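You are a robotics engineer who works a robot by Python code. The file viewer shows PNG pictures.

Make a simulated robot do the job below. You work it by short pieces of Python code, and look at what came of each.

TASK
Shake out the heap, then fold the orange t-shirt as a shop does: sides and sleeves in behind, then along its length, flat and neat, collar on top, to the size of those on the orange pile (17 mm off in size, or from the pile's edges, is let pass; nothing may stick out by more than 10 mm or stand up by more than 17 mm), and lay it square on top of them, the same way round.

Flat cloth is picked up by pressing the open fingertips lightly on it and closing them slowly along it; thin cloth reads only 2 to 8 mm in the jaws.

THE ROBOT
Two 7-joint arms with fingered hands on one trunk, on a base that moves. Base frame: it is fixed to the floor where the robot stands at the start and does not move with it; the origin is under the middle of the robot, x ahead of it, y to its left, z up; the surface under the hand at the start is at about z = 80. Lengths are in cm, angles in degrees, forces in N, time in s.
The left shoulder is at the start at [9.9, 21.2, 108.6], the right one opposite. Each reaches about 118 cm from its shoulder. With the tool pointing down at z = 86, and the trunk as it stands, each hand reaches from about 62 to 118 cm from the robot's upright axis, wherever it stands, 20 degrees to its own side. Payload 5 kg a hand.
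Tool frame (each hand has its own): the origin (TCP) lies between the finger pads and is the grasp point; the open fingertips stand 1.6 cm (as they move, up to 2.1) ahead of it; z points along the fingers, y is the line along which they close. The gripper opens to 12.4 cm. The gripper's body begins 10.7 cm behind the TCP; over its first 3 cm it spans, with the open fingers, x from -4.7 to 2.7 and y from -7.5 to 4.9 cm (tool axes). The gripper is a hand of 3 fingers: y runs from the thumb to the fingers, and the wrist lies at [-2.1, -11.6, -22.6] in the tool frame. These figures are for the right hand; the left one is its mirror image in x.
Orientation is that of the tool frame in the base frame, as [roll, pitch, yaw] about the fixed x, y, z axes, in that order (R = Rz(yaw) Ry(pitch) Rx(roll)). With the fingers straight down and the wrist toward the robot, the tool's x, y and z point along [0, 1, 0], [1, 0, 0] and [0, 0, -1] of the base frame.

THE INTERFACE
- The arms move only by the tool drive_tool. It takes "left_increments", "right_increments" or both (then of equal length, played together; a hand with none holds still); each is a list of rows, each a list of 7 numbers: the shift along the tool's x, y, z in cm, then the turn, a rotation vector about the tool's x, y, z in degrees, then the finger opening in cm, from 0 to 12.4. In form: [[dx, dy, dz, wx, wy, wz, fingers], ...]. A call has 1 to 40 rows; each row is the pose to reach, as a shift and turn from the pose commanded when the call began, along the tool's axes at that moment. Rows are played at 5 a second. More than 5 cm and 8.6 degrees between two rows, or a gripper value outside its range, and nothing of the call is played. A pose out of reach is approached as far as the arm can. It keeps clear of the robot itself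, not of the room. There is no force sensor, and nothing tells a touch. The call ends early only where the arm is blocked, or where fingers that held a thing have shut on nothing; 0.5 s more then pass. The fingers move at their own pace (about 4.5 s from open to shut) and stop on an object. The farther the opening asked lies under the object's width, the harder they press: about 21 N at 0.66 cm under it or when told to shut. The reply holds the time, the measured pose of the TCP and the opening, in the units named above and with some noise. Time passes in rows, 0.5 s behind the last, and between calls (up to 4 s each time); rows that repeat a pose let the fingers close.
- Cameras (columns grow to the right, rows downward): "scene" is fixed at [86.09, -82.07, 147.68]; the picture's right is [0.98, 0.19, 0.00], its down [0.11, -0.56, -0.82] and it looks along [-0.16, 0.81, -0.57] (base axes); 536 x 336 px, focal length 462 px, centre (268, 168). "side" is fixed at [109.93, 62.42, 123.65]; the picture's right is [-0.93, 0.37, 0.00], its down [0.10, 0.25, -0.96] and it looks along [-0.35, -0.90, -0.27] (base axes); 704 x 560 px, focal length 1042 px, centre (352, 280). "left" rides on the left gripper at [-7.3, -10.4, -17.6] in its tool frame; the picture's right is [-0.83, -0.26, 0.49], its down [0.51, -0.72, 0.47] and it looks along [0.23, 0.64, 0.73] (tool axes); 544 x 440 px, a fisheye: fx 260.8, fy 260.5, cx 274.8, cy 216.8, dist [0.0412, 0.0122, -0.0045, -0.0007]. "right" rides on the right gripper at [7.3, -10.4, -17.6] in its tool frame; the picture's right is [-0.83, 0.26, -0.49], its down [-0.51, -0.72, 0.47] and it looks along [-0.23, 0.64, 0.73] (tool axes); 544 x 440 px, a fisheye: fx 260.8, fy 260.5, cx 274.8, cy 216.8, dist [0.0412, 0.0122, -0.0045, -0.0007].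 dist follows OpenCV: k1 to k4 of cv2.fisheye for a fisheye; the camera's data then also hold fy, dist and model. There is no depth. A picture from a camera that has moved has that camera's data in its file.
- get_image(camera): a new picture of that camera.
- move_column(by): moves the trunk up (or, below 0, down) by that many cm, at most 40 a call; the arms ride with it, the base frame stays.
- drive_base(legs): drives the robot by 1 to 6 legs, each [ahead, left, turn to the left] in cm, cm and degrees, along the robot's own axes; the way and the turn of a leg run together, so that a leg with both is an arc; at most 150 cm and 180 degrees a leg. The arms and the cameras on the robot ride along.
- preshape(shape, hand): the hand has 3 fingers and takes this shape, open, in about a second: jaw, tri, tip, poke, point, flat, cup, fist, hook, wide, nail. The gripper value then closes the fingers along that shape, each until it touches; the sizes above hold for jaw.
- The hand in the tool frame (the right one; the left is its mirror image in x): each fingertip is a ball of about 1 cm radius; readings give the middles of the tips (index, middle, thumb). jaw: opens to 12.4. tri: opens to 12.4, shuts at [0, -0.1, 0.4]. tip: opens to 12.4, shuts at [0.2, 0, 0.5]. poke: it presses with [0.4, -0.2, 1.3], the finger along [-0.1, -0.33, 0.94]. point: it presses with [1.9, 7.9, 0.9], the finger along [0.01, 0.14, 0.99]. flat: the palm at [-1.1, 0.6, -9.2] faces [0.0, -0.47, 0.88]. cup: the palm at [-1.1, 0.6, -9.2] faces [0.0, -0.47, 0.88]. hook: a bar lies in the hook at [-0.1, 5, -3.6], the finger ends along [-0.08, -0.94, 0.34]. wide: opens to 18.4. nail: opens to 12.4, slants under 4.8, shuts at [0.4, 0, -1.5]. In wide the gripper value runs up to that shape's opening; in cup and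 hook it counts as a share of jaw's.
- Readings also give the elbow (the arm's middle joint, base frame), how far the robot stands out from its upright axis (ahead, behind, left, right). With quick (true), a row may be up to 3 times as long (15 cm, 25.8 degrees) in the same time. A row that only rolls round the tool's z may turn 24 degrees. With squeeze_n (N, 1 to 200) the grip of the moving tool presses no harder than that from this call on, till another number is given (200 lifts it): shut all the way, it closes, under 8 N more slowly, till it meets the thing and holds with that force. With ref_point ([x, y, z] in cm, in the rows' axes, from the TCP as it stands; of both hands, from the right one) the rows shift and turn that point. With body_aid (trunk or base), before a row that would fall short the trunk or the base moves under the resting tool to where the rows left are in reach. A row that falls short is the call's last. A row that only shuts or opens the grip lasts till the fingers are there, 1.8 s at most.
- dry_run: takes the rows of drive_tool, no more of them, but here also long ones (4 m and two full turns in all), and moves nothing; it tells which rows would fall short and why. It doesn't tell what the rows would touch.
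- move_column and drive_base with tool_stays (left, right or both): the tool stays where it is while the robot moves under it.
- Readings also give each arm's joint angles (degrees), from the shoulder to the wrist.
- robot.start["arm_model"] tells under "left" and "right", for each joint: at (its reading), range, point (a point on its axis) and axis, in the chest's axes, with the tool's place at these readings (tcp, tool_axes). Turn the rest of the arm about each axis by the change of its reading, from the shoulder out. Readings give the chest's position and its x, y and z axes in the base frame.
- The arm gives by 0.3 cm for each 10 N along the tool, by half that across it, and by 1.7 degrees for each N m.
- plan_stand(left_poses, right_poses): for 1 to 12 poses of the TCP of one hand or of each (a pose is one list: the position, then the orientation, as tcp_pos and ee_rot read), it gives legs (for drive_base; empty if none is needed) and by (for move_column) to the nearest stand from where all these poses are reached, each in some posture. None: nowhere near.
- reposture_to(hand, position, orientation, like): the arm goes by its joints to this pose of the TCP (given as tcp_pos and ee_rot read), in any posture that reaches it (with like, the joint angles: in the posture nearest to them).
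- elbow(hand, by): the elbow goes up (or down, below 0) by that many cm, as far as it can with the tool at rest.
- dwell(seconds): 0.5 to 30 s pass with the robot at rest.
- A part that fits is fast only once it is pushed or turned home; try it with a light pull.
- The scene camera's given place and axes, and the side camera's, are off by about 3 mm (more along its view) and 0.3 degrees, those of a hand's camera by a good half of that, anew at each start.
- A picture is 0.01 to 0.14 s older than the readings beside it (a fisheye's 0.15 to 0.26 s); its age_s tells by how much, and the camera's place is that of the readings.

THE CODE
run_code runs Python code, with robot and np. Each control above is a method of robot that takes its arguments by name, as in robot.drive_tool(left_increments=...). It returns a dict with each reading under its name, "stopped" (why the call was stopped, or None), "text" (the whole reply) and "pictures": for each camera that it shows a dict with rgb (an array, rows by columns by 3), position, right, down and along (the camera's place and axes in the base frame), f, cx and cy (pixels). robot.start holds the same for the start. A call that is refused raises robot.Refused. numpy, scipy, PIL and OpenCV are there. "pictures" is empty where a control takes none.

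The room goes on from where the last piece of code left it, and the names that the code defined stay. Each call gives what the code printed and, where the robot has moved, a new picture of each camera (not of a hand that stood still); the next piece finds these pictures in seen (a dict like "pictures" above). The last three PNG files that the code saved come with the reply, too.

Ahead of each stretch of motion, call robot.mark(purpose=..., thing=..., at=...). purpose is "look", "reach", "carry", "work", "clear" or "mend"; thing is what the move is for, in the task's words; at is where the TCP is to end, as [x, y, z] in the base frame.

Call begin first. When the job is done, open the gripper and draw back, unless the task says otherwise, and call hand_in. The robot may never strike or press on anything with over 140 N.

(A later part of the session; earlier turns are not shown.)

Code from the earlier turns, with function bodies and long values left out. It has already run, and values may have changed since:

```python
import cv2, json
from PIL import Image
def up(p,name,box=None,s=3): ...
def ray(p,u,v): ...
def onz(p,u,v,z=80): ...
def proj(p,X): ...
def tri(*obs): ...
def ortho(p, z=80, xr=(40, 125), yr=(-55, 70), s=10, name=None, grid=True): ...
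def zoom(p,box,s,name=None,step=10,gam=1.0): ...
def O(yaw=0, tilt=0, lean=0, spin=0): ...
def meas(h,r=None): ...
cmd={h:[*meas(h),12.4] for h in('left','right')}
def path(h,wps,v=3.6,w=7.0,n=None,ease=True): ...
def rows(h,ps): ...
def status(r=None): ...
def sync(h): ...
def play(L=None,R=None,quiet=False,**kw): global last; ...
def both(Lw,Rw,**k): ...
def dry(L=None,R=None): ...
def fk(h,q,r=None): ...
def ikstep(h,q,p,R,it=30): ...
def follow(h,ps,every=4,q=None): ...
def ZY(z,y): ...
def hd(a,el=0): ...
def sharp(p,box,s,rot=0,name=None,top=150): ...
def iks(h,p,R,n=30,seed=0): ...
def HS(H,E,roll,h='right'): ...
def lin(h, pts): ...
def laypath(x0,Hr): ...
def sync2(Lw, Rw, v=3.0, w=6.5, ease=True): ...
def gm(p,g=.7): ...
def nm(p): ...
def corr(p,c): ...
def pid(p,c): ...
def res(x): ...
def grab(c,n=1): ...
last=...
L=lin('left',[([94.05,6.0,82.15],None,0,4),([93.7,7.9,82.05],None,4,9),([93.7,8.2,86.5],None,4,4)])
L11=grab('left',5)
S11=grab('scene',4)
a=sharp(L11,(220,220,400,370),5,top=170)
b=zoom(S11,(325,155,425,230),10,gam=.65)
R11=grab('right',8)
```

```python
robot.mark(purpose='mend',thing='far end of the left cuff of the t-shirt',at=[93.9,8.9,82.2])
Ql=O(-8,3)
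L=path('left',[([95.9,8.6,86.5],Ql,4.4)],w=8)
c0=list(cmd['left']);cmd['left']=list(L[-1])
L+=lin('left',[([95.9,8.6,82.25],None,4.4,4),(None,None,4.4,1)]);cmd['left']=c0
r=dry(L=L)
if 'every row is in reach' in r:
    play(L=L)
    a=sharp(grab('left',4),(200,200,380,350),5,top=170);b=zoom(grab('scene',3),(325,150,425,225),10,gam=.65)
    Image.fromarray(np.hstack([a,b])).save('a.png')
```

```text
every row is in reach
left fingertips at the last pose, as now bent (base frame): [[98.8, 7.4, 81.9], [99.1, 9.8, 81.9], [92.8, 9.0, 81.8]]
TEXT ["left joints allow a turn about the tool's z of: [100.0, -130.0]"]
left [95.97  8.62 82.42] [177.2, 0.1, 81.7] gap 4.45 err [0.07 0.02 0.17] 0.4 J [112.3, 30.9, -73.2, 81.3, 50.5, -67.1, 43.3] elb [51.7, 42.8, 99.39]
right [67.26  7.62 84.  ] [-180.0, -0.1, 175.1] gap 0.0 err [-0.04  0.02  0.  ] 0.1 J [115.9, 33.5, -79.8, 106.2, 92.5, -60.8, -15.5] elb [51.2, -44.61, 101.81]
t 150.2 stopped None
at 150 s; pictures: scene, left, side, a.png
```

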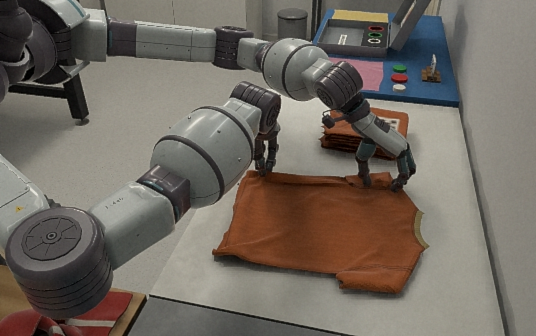

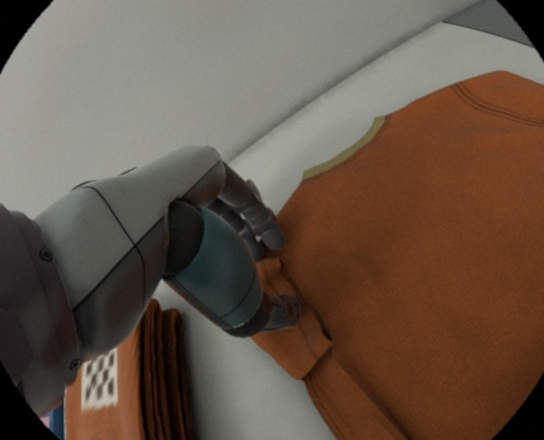

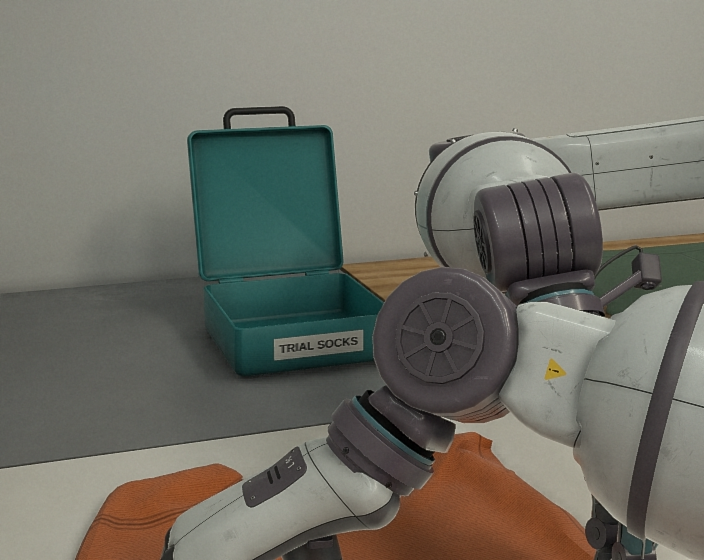

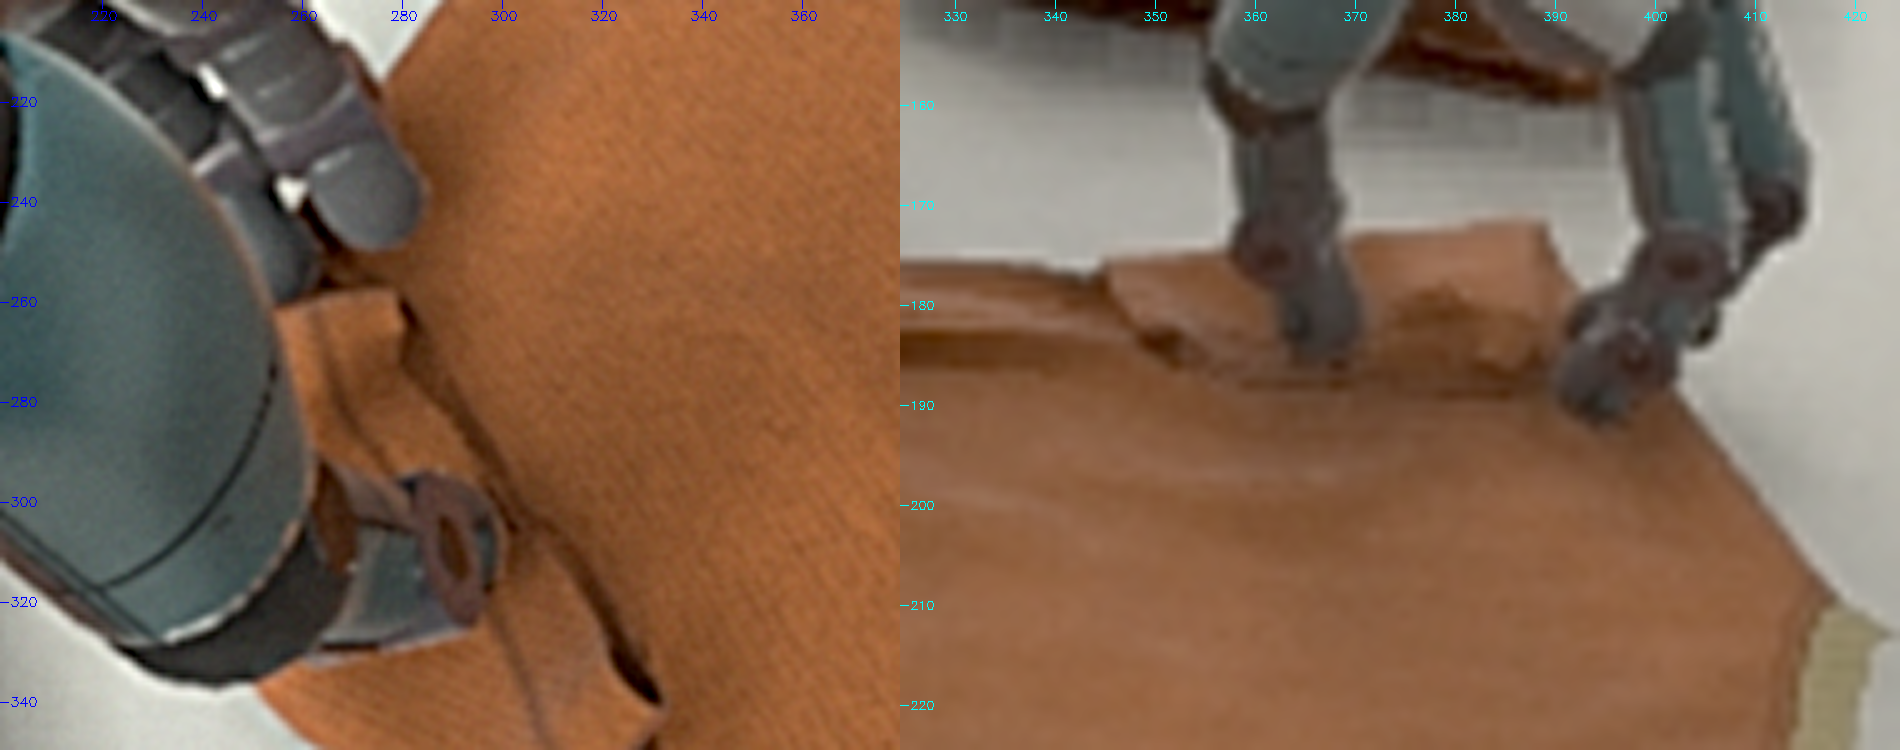

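```python
L=lin('left',[([93.75,8.9,82.25],None,0,10),(None,None,0,3),([93.7,9,85.5],None,0,4)])
play(L=L);print(last['left_fingertips'])
a=sharp(grab('left',4),(200,200,380,350),5,top=170);b=zoom(grab('scene',3),(325,150,425,225),10,gam=.65)
Image.fromarray(np.hstack([a,b])).save('a.png')
```

```text
TEXT ["left joints allow a turn about the tool's z of: [120.0, -140.0]"]
left [93.66  8.96 85.54] [177.1, 0.0, 81.7] gap 0.47 err [-0.04 -0.04  0.04] 0.3 J [113.9, 33.2, -72.7, 86.5, 51.6, -70.3, 45.0] elb [51.12, 44.5, 100.7]
right [67.29  7.64 83.98] [-180.0, -0.2, 175.1] gap 0.0 err [-0.01  0.04 -0.02] 0.2 J [116.5, 33.6, -80.4, 106.2, 92.8, -60.3, -15.5] elb [51.19, -44.7, 102.09]
t 154.8 stopped None
[[-0.91, 0.98, 0.47], [1.61, 0.97, 0.24], [0.01, -0.47, 0.04]]
at 155 s; pictures: scene, left, side, a.png
```

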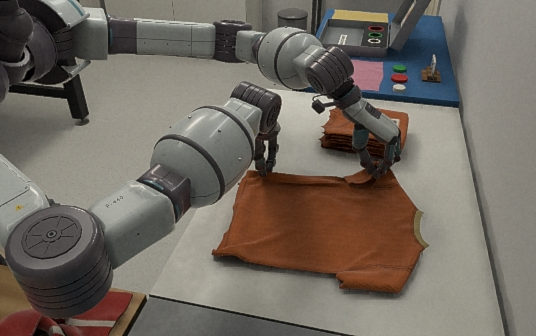

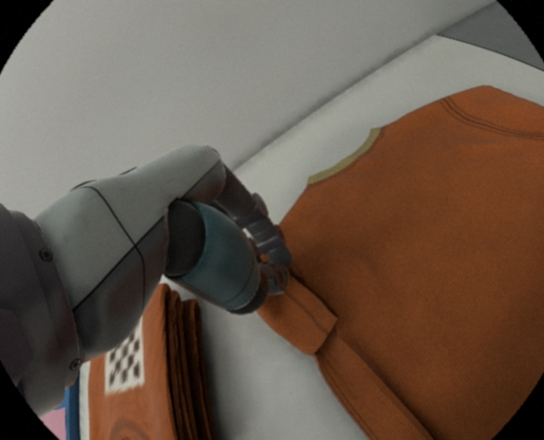

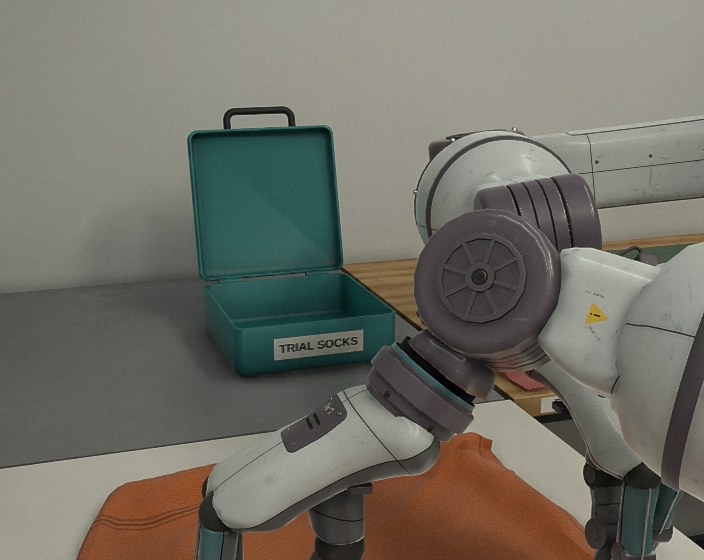

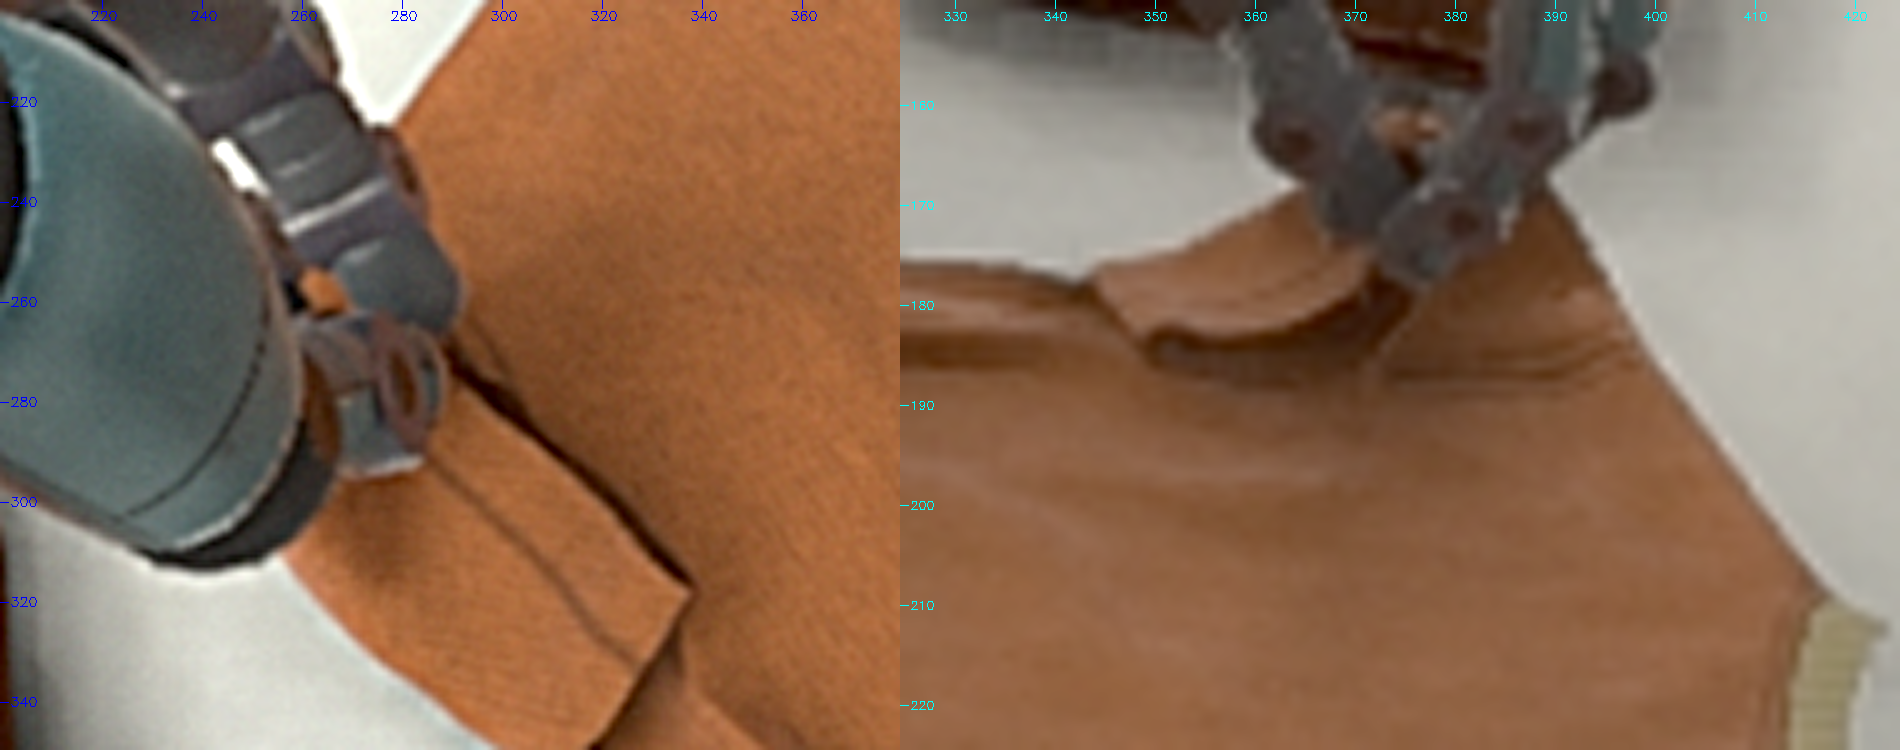

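```python
robot.mark(purpose='work',thing='fold the left side and sleeve of the t-shirt in',at=[91,-7,83.4])
Lw=[([92.7,6.5,89.5],O(-14,3)),([91.6,0,89],O(-25,3,5)),([91,-5.2,85.3],O(-33,3,10)),([91,-6.8,83.5],O(-35,3,12))]
Rw=[([67.3,6.2,85.3],O(86,6)),([67.3,3,85.7],O(87,15)),([67.3,0.2,84.3],O(88,23)),([67.3,-0.8,83.3],O(88,25))]
L,Rr=sync2(Lw,Rw,v=1.8,w=4)
r=dry(L,Rr)
if 'every row is in reach' in r:
    play(L,Rr)
    S12=grab('scene',3);L12=grab('left',4);R12=grab('right',6)
    Image.fromarray(np.hstack([ortho(gm(p,.65),z=81.2,xr=(58,110),yr=(-25,15),s=14) for p in (S12,L12,R12)])).save('a.png')
```

```text
every row is in reach
left fingertips at the last pose, as now bent (base frame): [[91.4, -8.0, 83.0], [92.6, -6.0, 83.6], [90.7, -6.6, 83.5]]
right fingertips at the last pose, as now bent (base frame): [[66.8, -0.2, 83.0], [68.9, -0.3, 83.0], [67.7, -1.5, 82.5]]
TEXT ["left joints allow a turn about the tool's z of: [110.0, -50.0]", "right joints allow a turn about the tool's z of: [140.0, -40.0]"]
left [91.02 -6.8  83.5 ] [176.7, -12.0, 55.7] gap 0.44 err [0.02 0.   0.  ] 0.2 J [115.1, 21.4, -77.8, 84.8, 50.4, -65.9, 27.3] elb [54.99, 35.4, 100.61]
right [67.34 -0.81 83.3 ] [155.1, -0.2, 178.2] gap 0.0 err [ 0.04 -0.01 -0.  ] 0.3 J [98.5, 48.5, -66.3, 108.3, 114.3, -48.1, -46.9] elb [40.91, -54.79, 94.0]
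t 158.0 stopped None
at 159 s; pictures: scene, right, left, side, a.png
```

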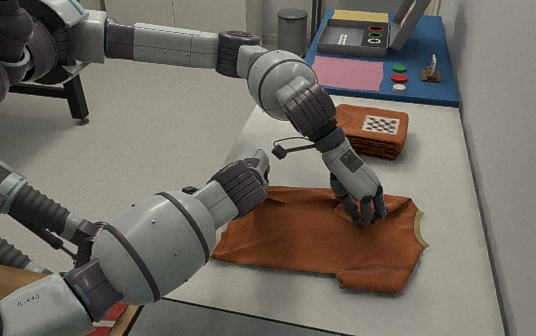

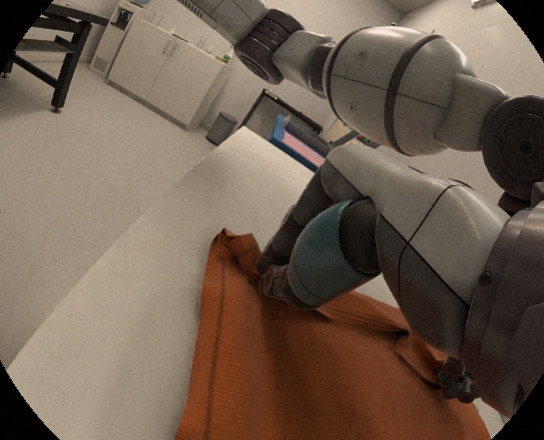

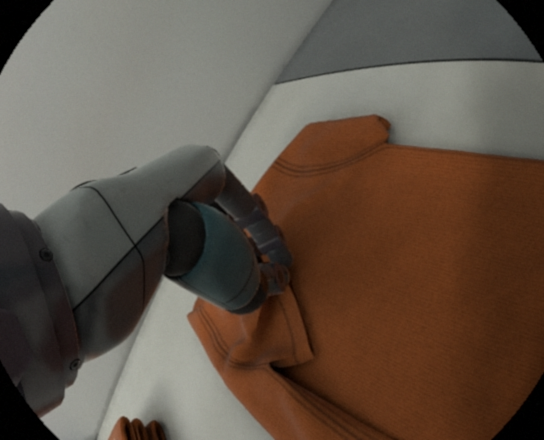

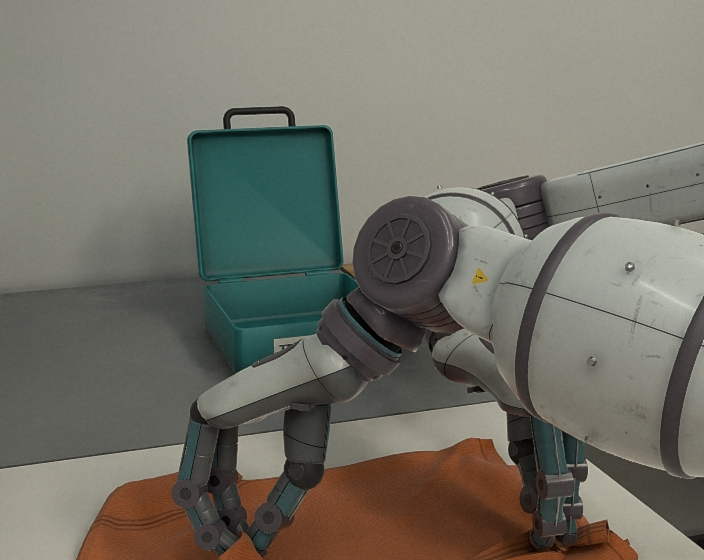

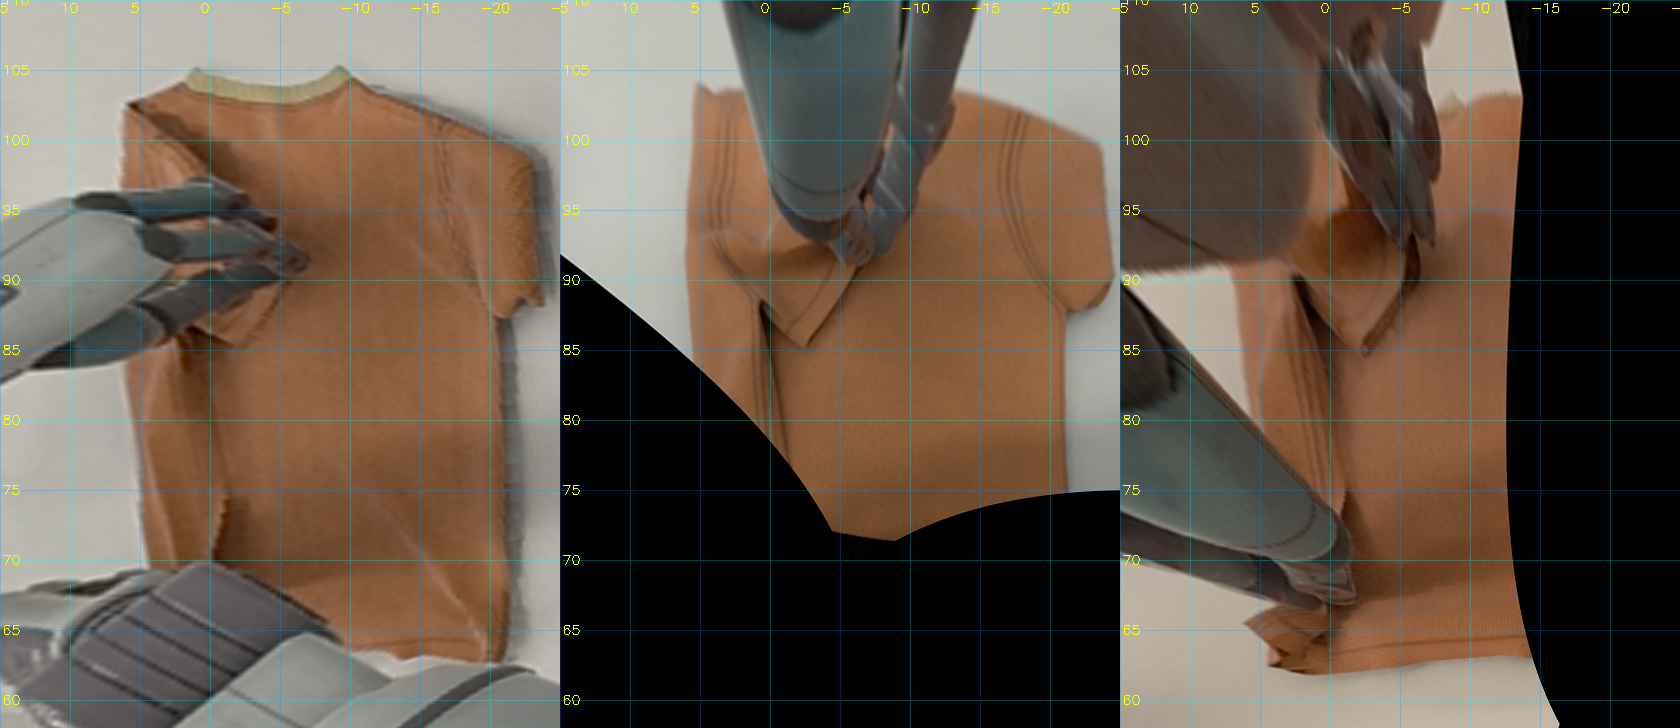

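```python
sharp(R12,(180,200,480,400),5,name='a.png',top=150)
D12=grab('side',3);zoom(D12,(440,430,660,560),6,'b.png',gam=.8,step=20);
```

```text
at 161 s; pictures: a.png, b.png
```

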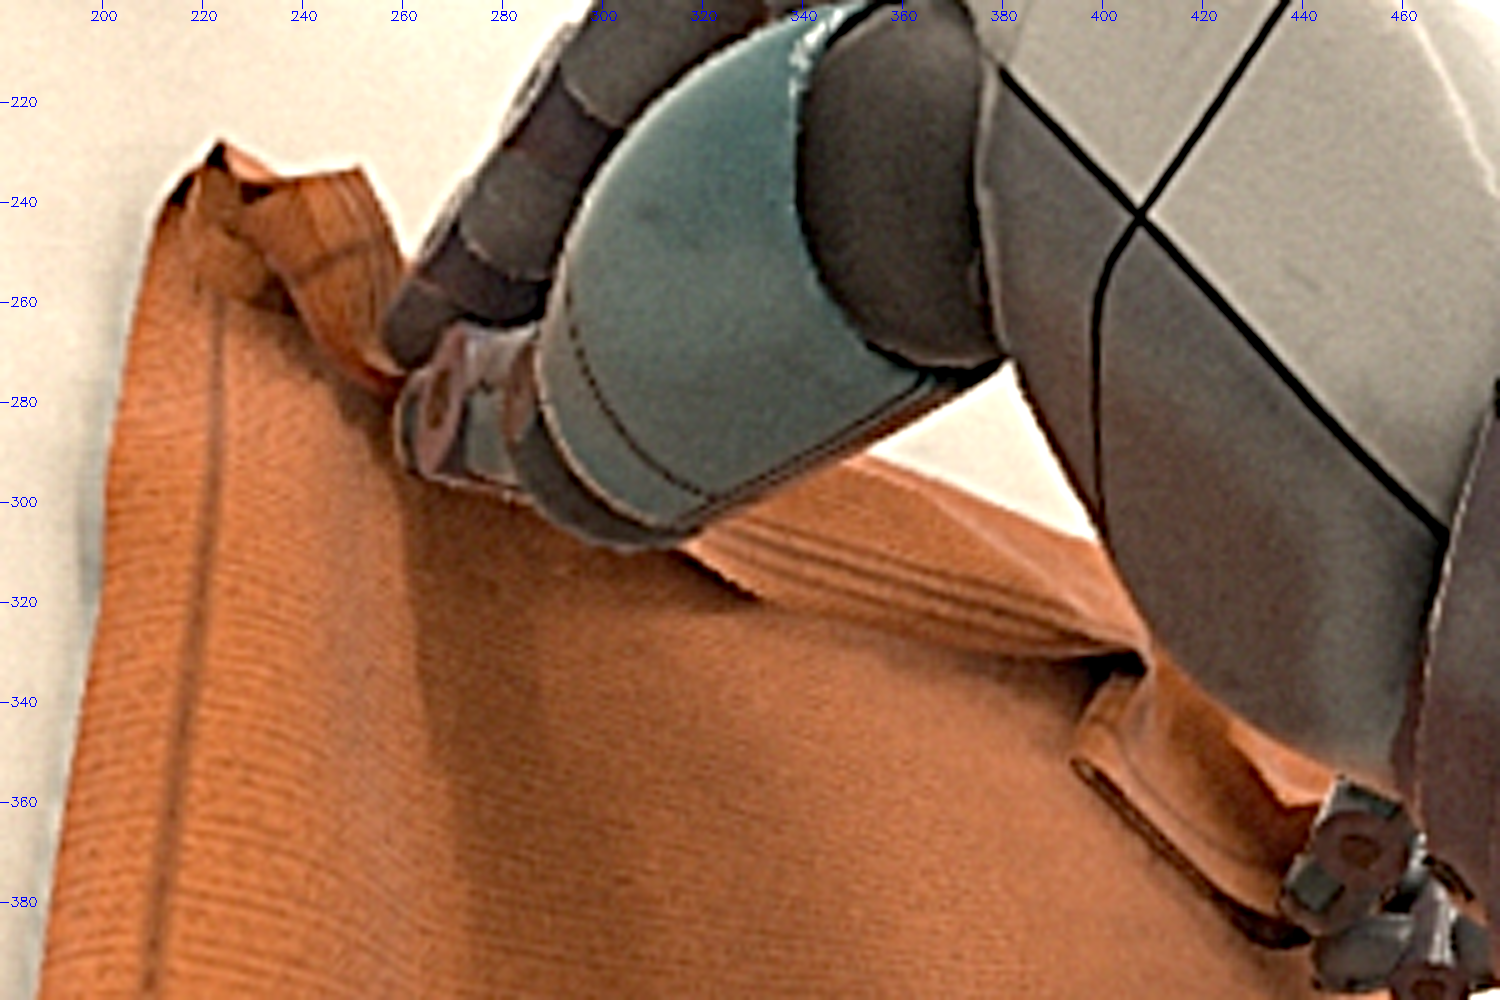

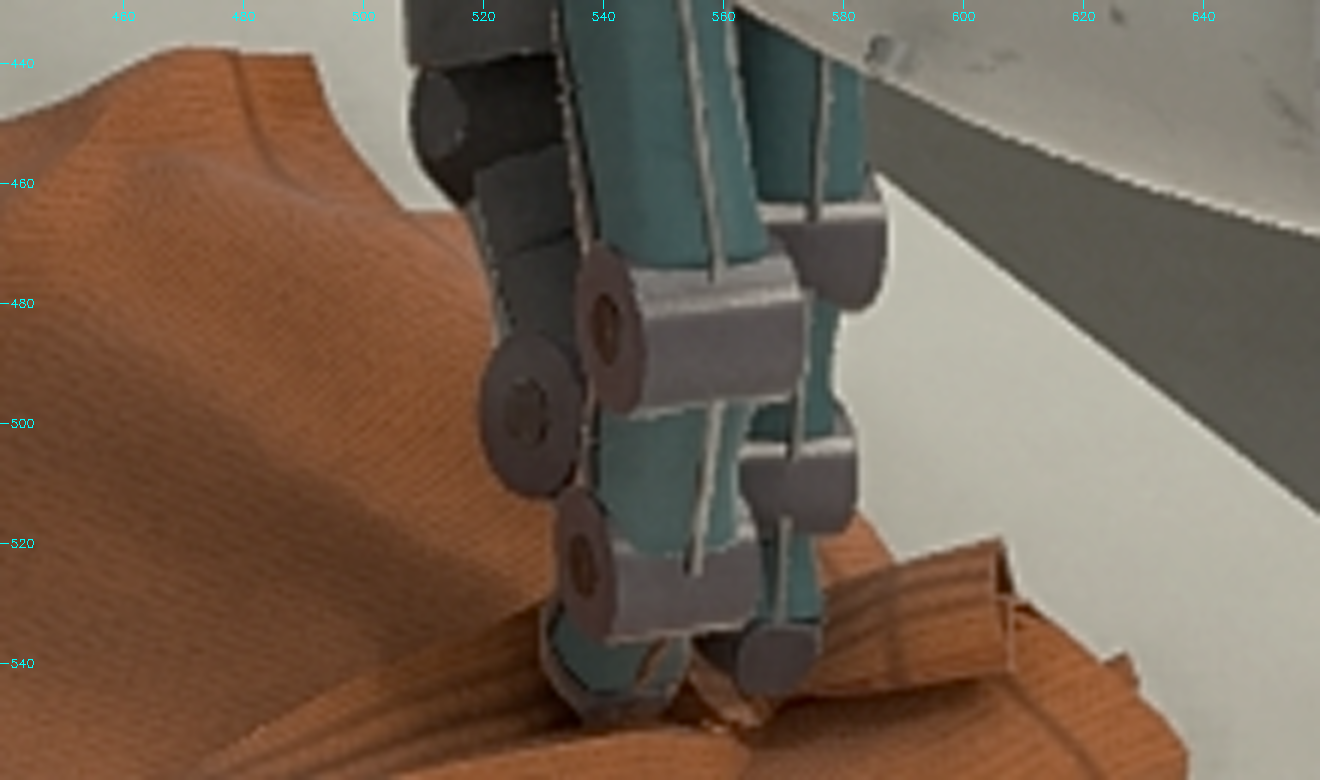

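```python
L=lin('left',[([90.8,-9.9,83.4],None,0,5)]);Rr=lin('right',[([67.3,-3.0,83.4],O(88,22),0,5)])
play(L,Rr)
S12=grab('scene',3);L12=grab('left',4);R12=grab('right',6)
Image.fromarray(np.hstack([ortho(gm(p,.65),z=81.2,xr=(58,110),yr=(-25,15),s=14) for p in (S12,L12,R12)])).save('a.png')
```

```text
TEXT ["left joints allow a turn about the tool's z of: [100.0, -40.0]", "right joints allow a turn about the tool's z of: [130.0, -30.0]"]
left [90.76 -9.9  83.46] [176.7, -12.0, 55.7] gap 0.44 err [-0.04  0.    0.06] 0.2 J [115.7, 18.4, -78.6, 83.2, 49.6, -66.4, 29.0] elb [55.79, 32.91, 100.79]
right [67.32 -2.99 83.42] [158.1, 0.1, 178.1] gap 0.0 err [0.02 0.01 0.02] 0.2 J [99.7, 50.1, -66.4, 108.8, 113.2, -50.5, -45.8] elb [40.33, -55.8, 95.0]
t 162.3 stopped None
at 163 s; pictures: scene, right, left, side, a.png
```

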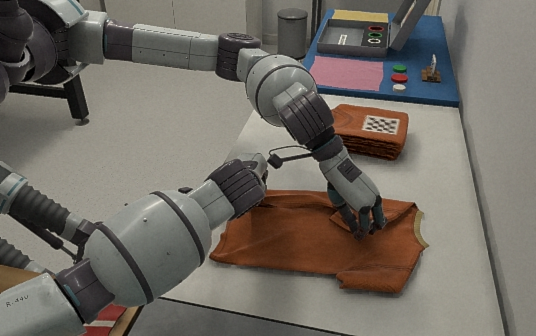

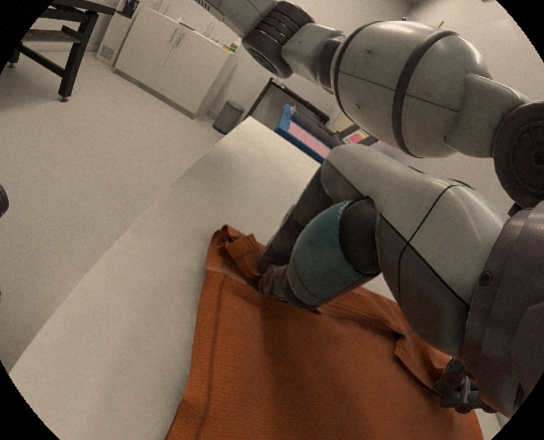

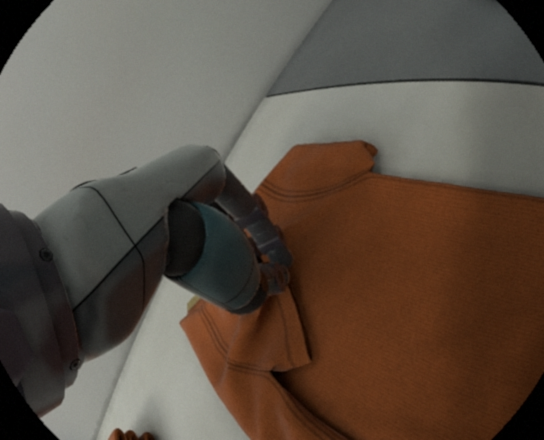

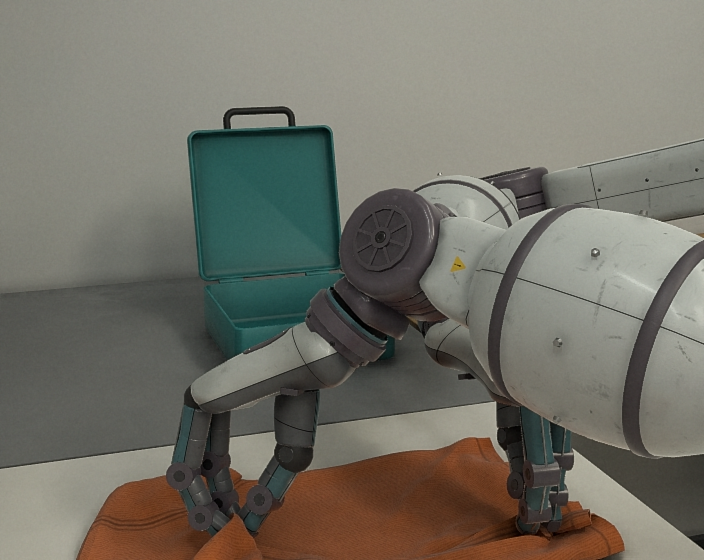

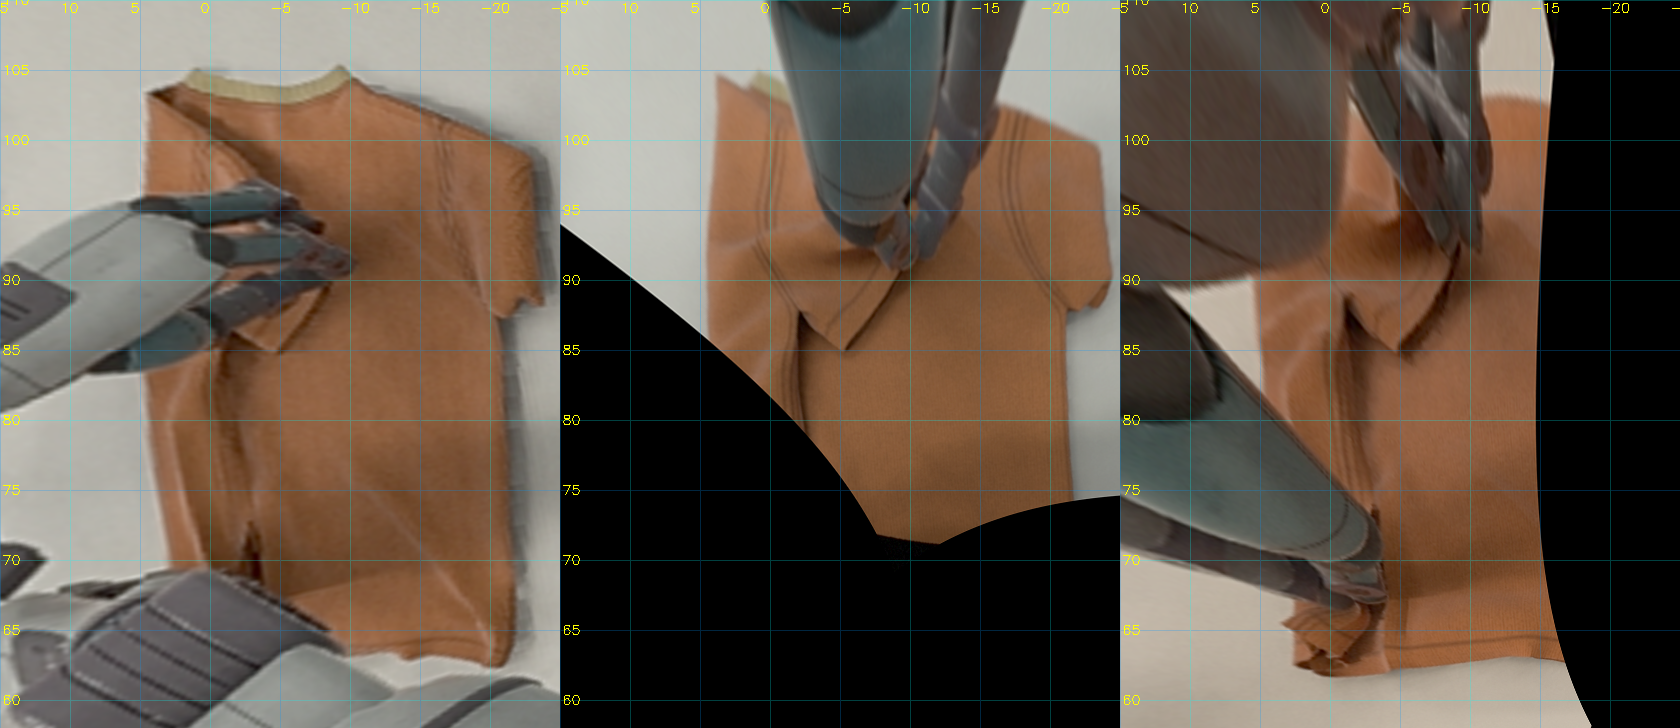

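```python
robot.mark(purpose='clear',thing='let go of the folded left side of the t-shirt',at=[80,-8,94])
L=lin('left',[([92.2,-10.9,82.9],O(-35,3,4),3.5,8)]);Rr=lin('right',[([67.3,-3.8,83.2],O(88,18),2.5,8)])
c0={h:list(cmd[h]) for h in cmd};cmd['left']=list(L[-1]);cmd['right']=list(Rr[-1])
a,b=sync2([([92.2,-11,87],None,4),([86,-5,96],O(-50,3),4)],[([67.3,-5.5,87],O(86,12),3.5),([70,-19,97],O(70,5),4)],v=3)
cmd.update(c0);L+=a;Rr+=b
r=dry(L,Rr)
if 'every row is in reach' in r:
    play(L,Rr)
    S13=grab('scene',3);L13=grab('left',4);R13=grab('right',6)
    Image.fromarray(np.hstack([ortho(gm(p,.65),z=81.2,xr=(58,110),yr=(-27,13),s=14) for p in (S13,L13,R13)])).save('a.png')
```

```text
every row is in reach
left fingertips at the last pose, as now bent (base frame): [[85.9, -6.3, 95.6], [87.8, -4.7, 95.6], [85.7, -4.7, 96.0]]
right fingertips at the last pose, as now bent (base frame): [[69.7, -18.5, 96.5], [71.7, -19.1, 96.5], [70.1, -20.0, 96.5]]
TEXT ["left joints allow a turn about the tool's z of: [110.0, -190.0]", "right joints allow a turn about the tool's z of: [180.0, -160.0]"]
left [85.98 -4.98 95.97] [177.1, -0.1, 39.9] gap 3.86 err [-0.02  0.02 -0.03] 0.2 J [118.8, 26.7, -67.5, 87.0, 76.6, -69.1, 7.7] elb [53.99, 39.7, 104.2]
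right [ 70.   -18.98  96.97] [175.1, 0.2, 160.1] gap 3.91 err [ 0.    0.02 -0.03] 0.2 J [118.2, 60.8, -67.6, 109.0, 107.3, -67.0, -23.5] elb [36.13, -61.3, 106.3]
t 166.7 stopped None
at 167 s; pictures: scene, right, left, side, a.png
```

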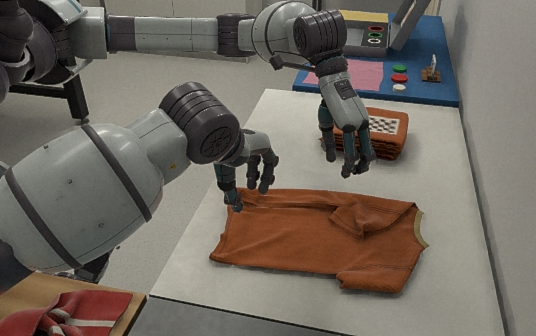

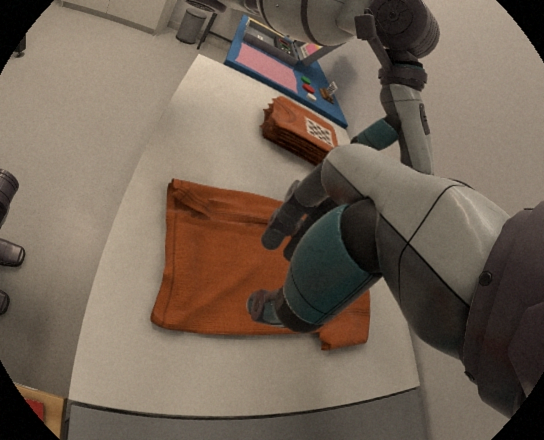

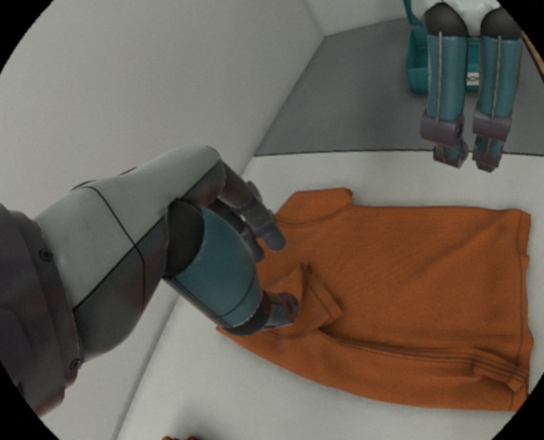

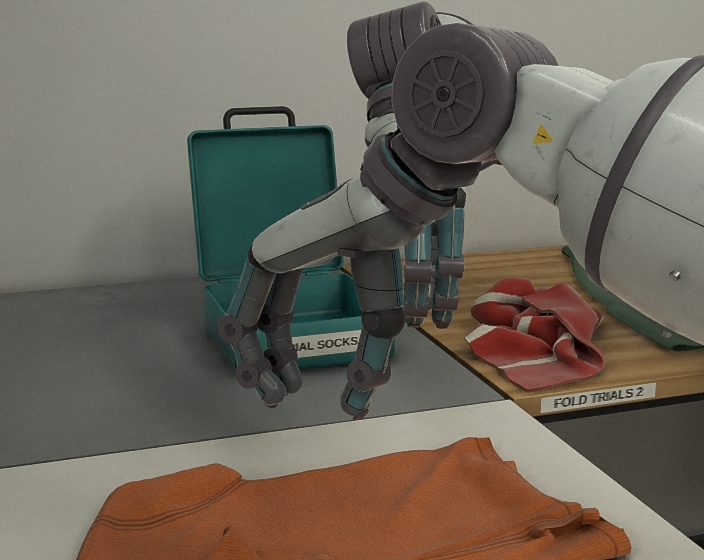

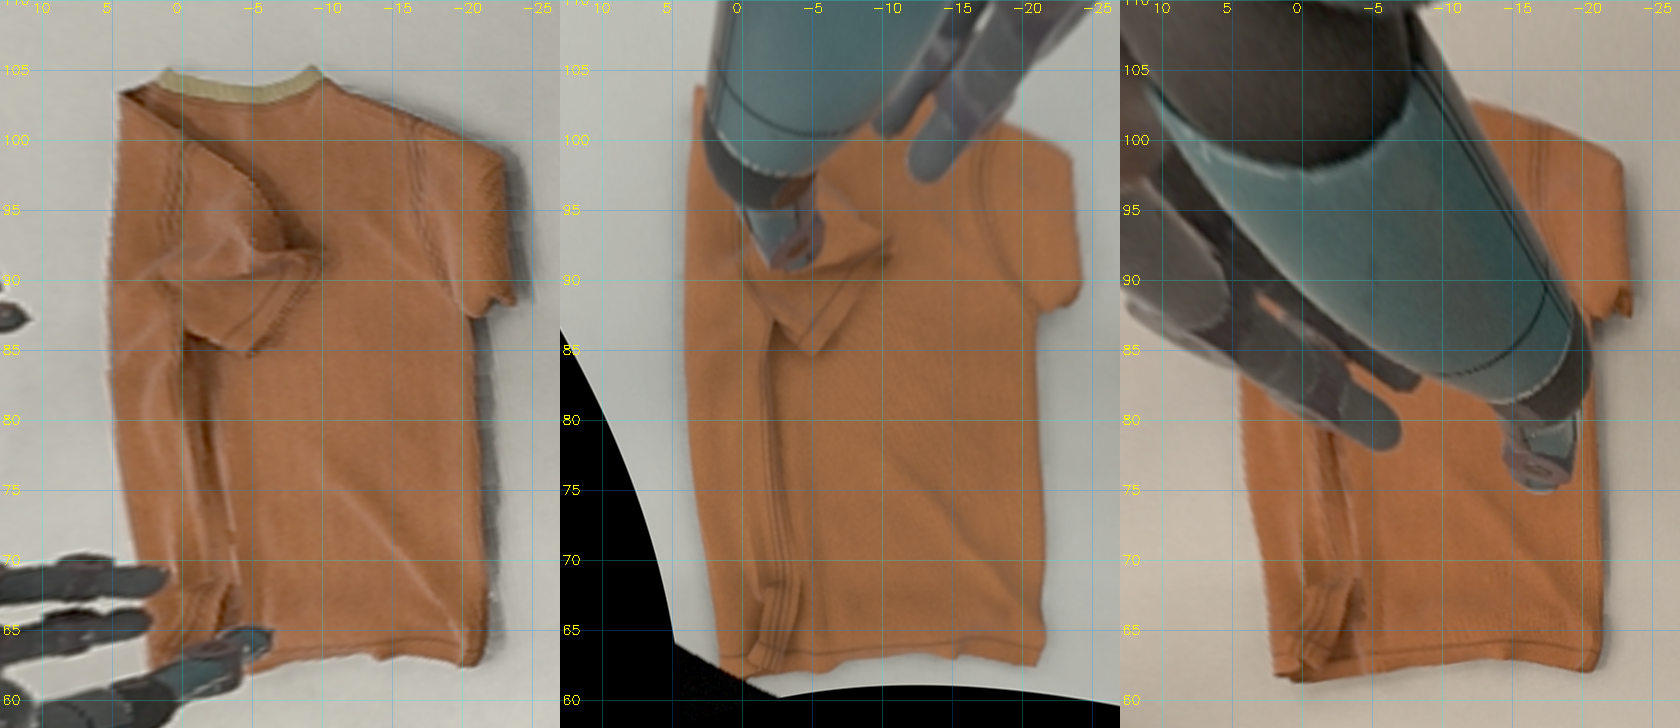

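```python
S13=grab('scene',8);L13=grab('left',10);R13=grab('right',12);D13=grab('side',4)
zoom(S13,(200,175,440,305),6,'a.png',gam=.65)
sharp(L13,(210,175,544,420),4.5,name='b.png',top=170)
a=sharp(R13,(145,165,285,245),6,top=150);b=cv2.resize(D13['rgb'][480:560,500:640],None,fx=6,fy=6,interpolation=cv2.INTER_CUBIC)
Image.fromarray(np.hstack([a,b])).save('c.png')
```

```text
at 167 s; pictures: a.png, b.png, c.png
```

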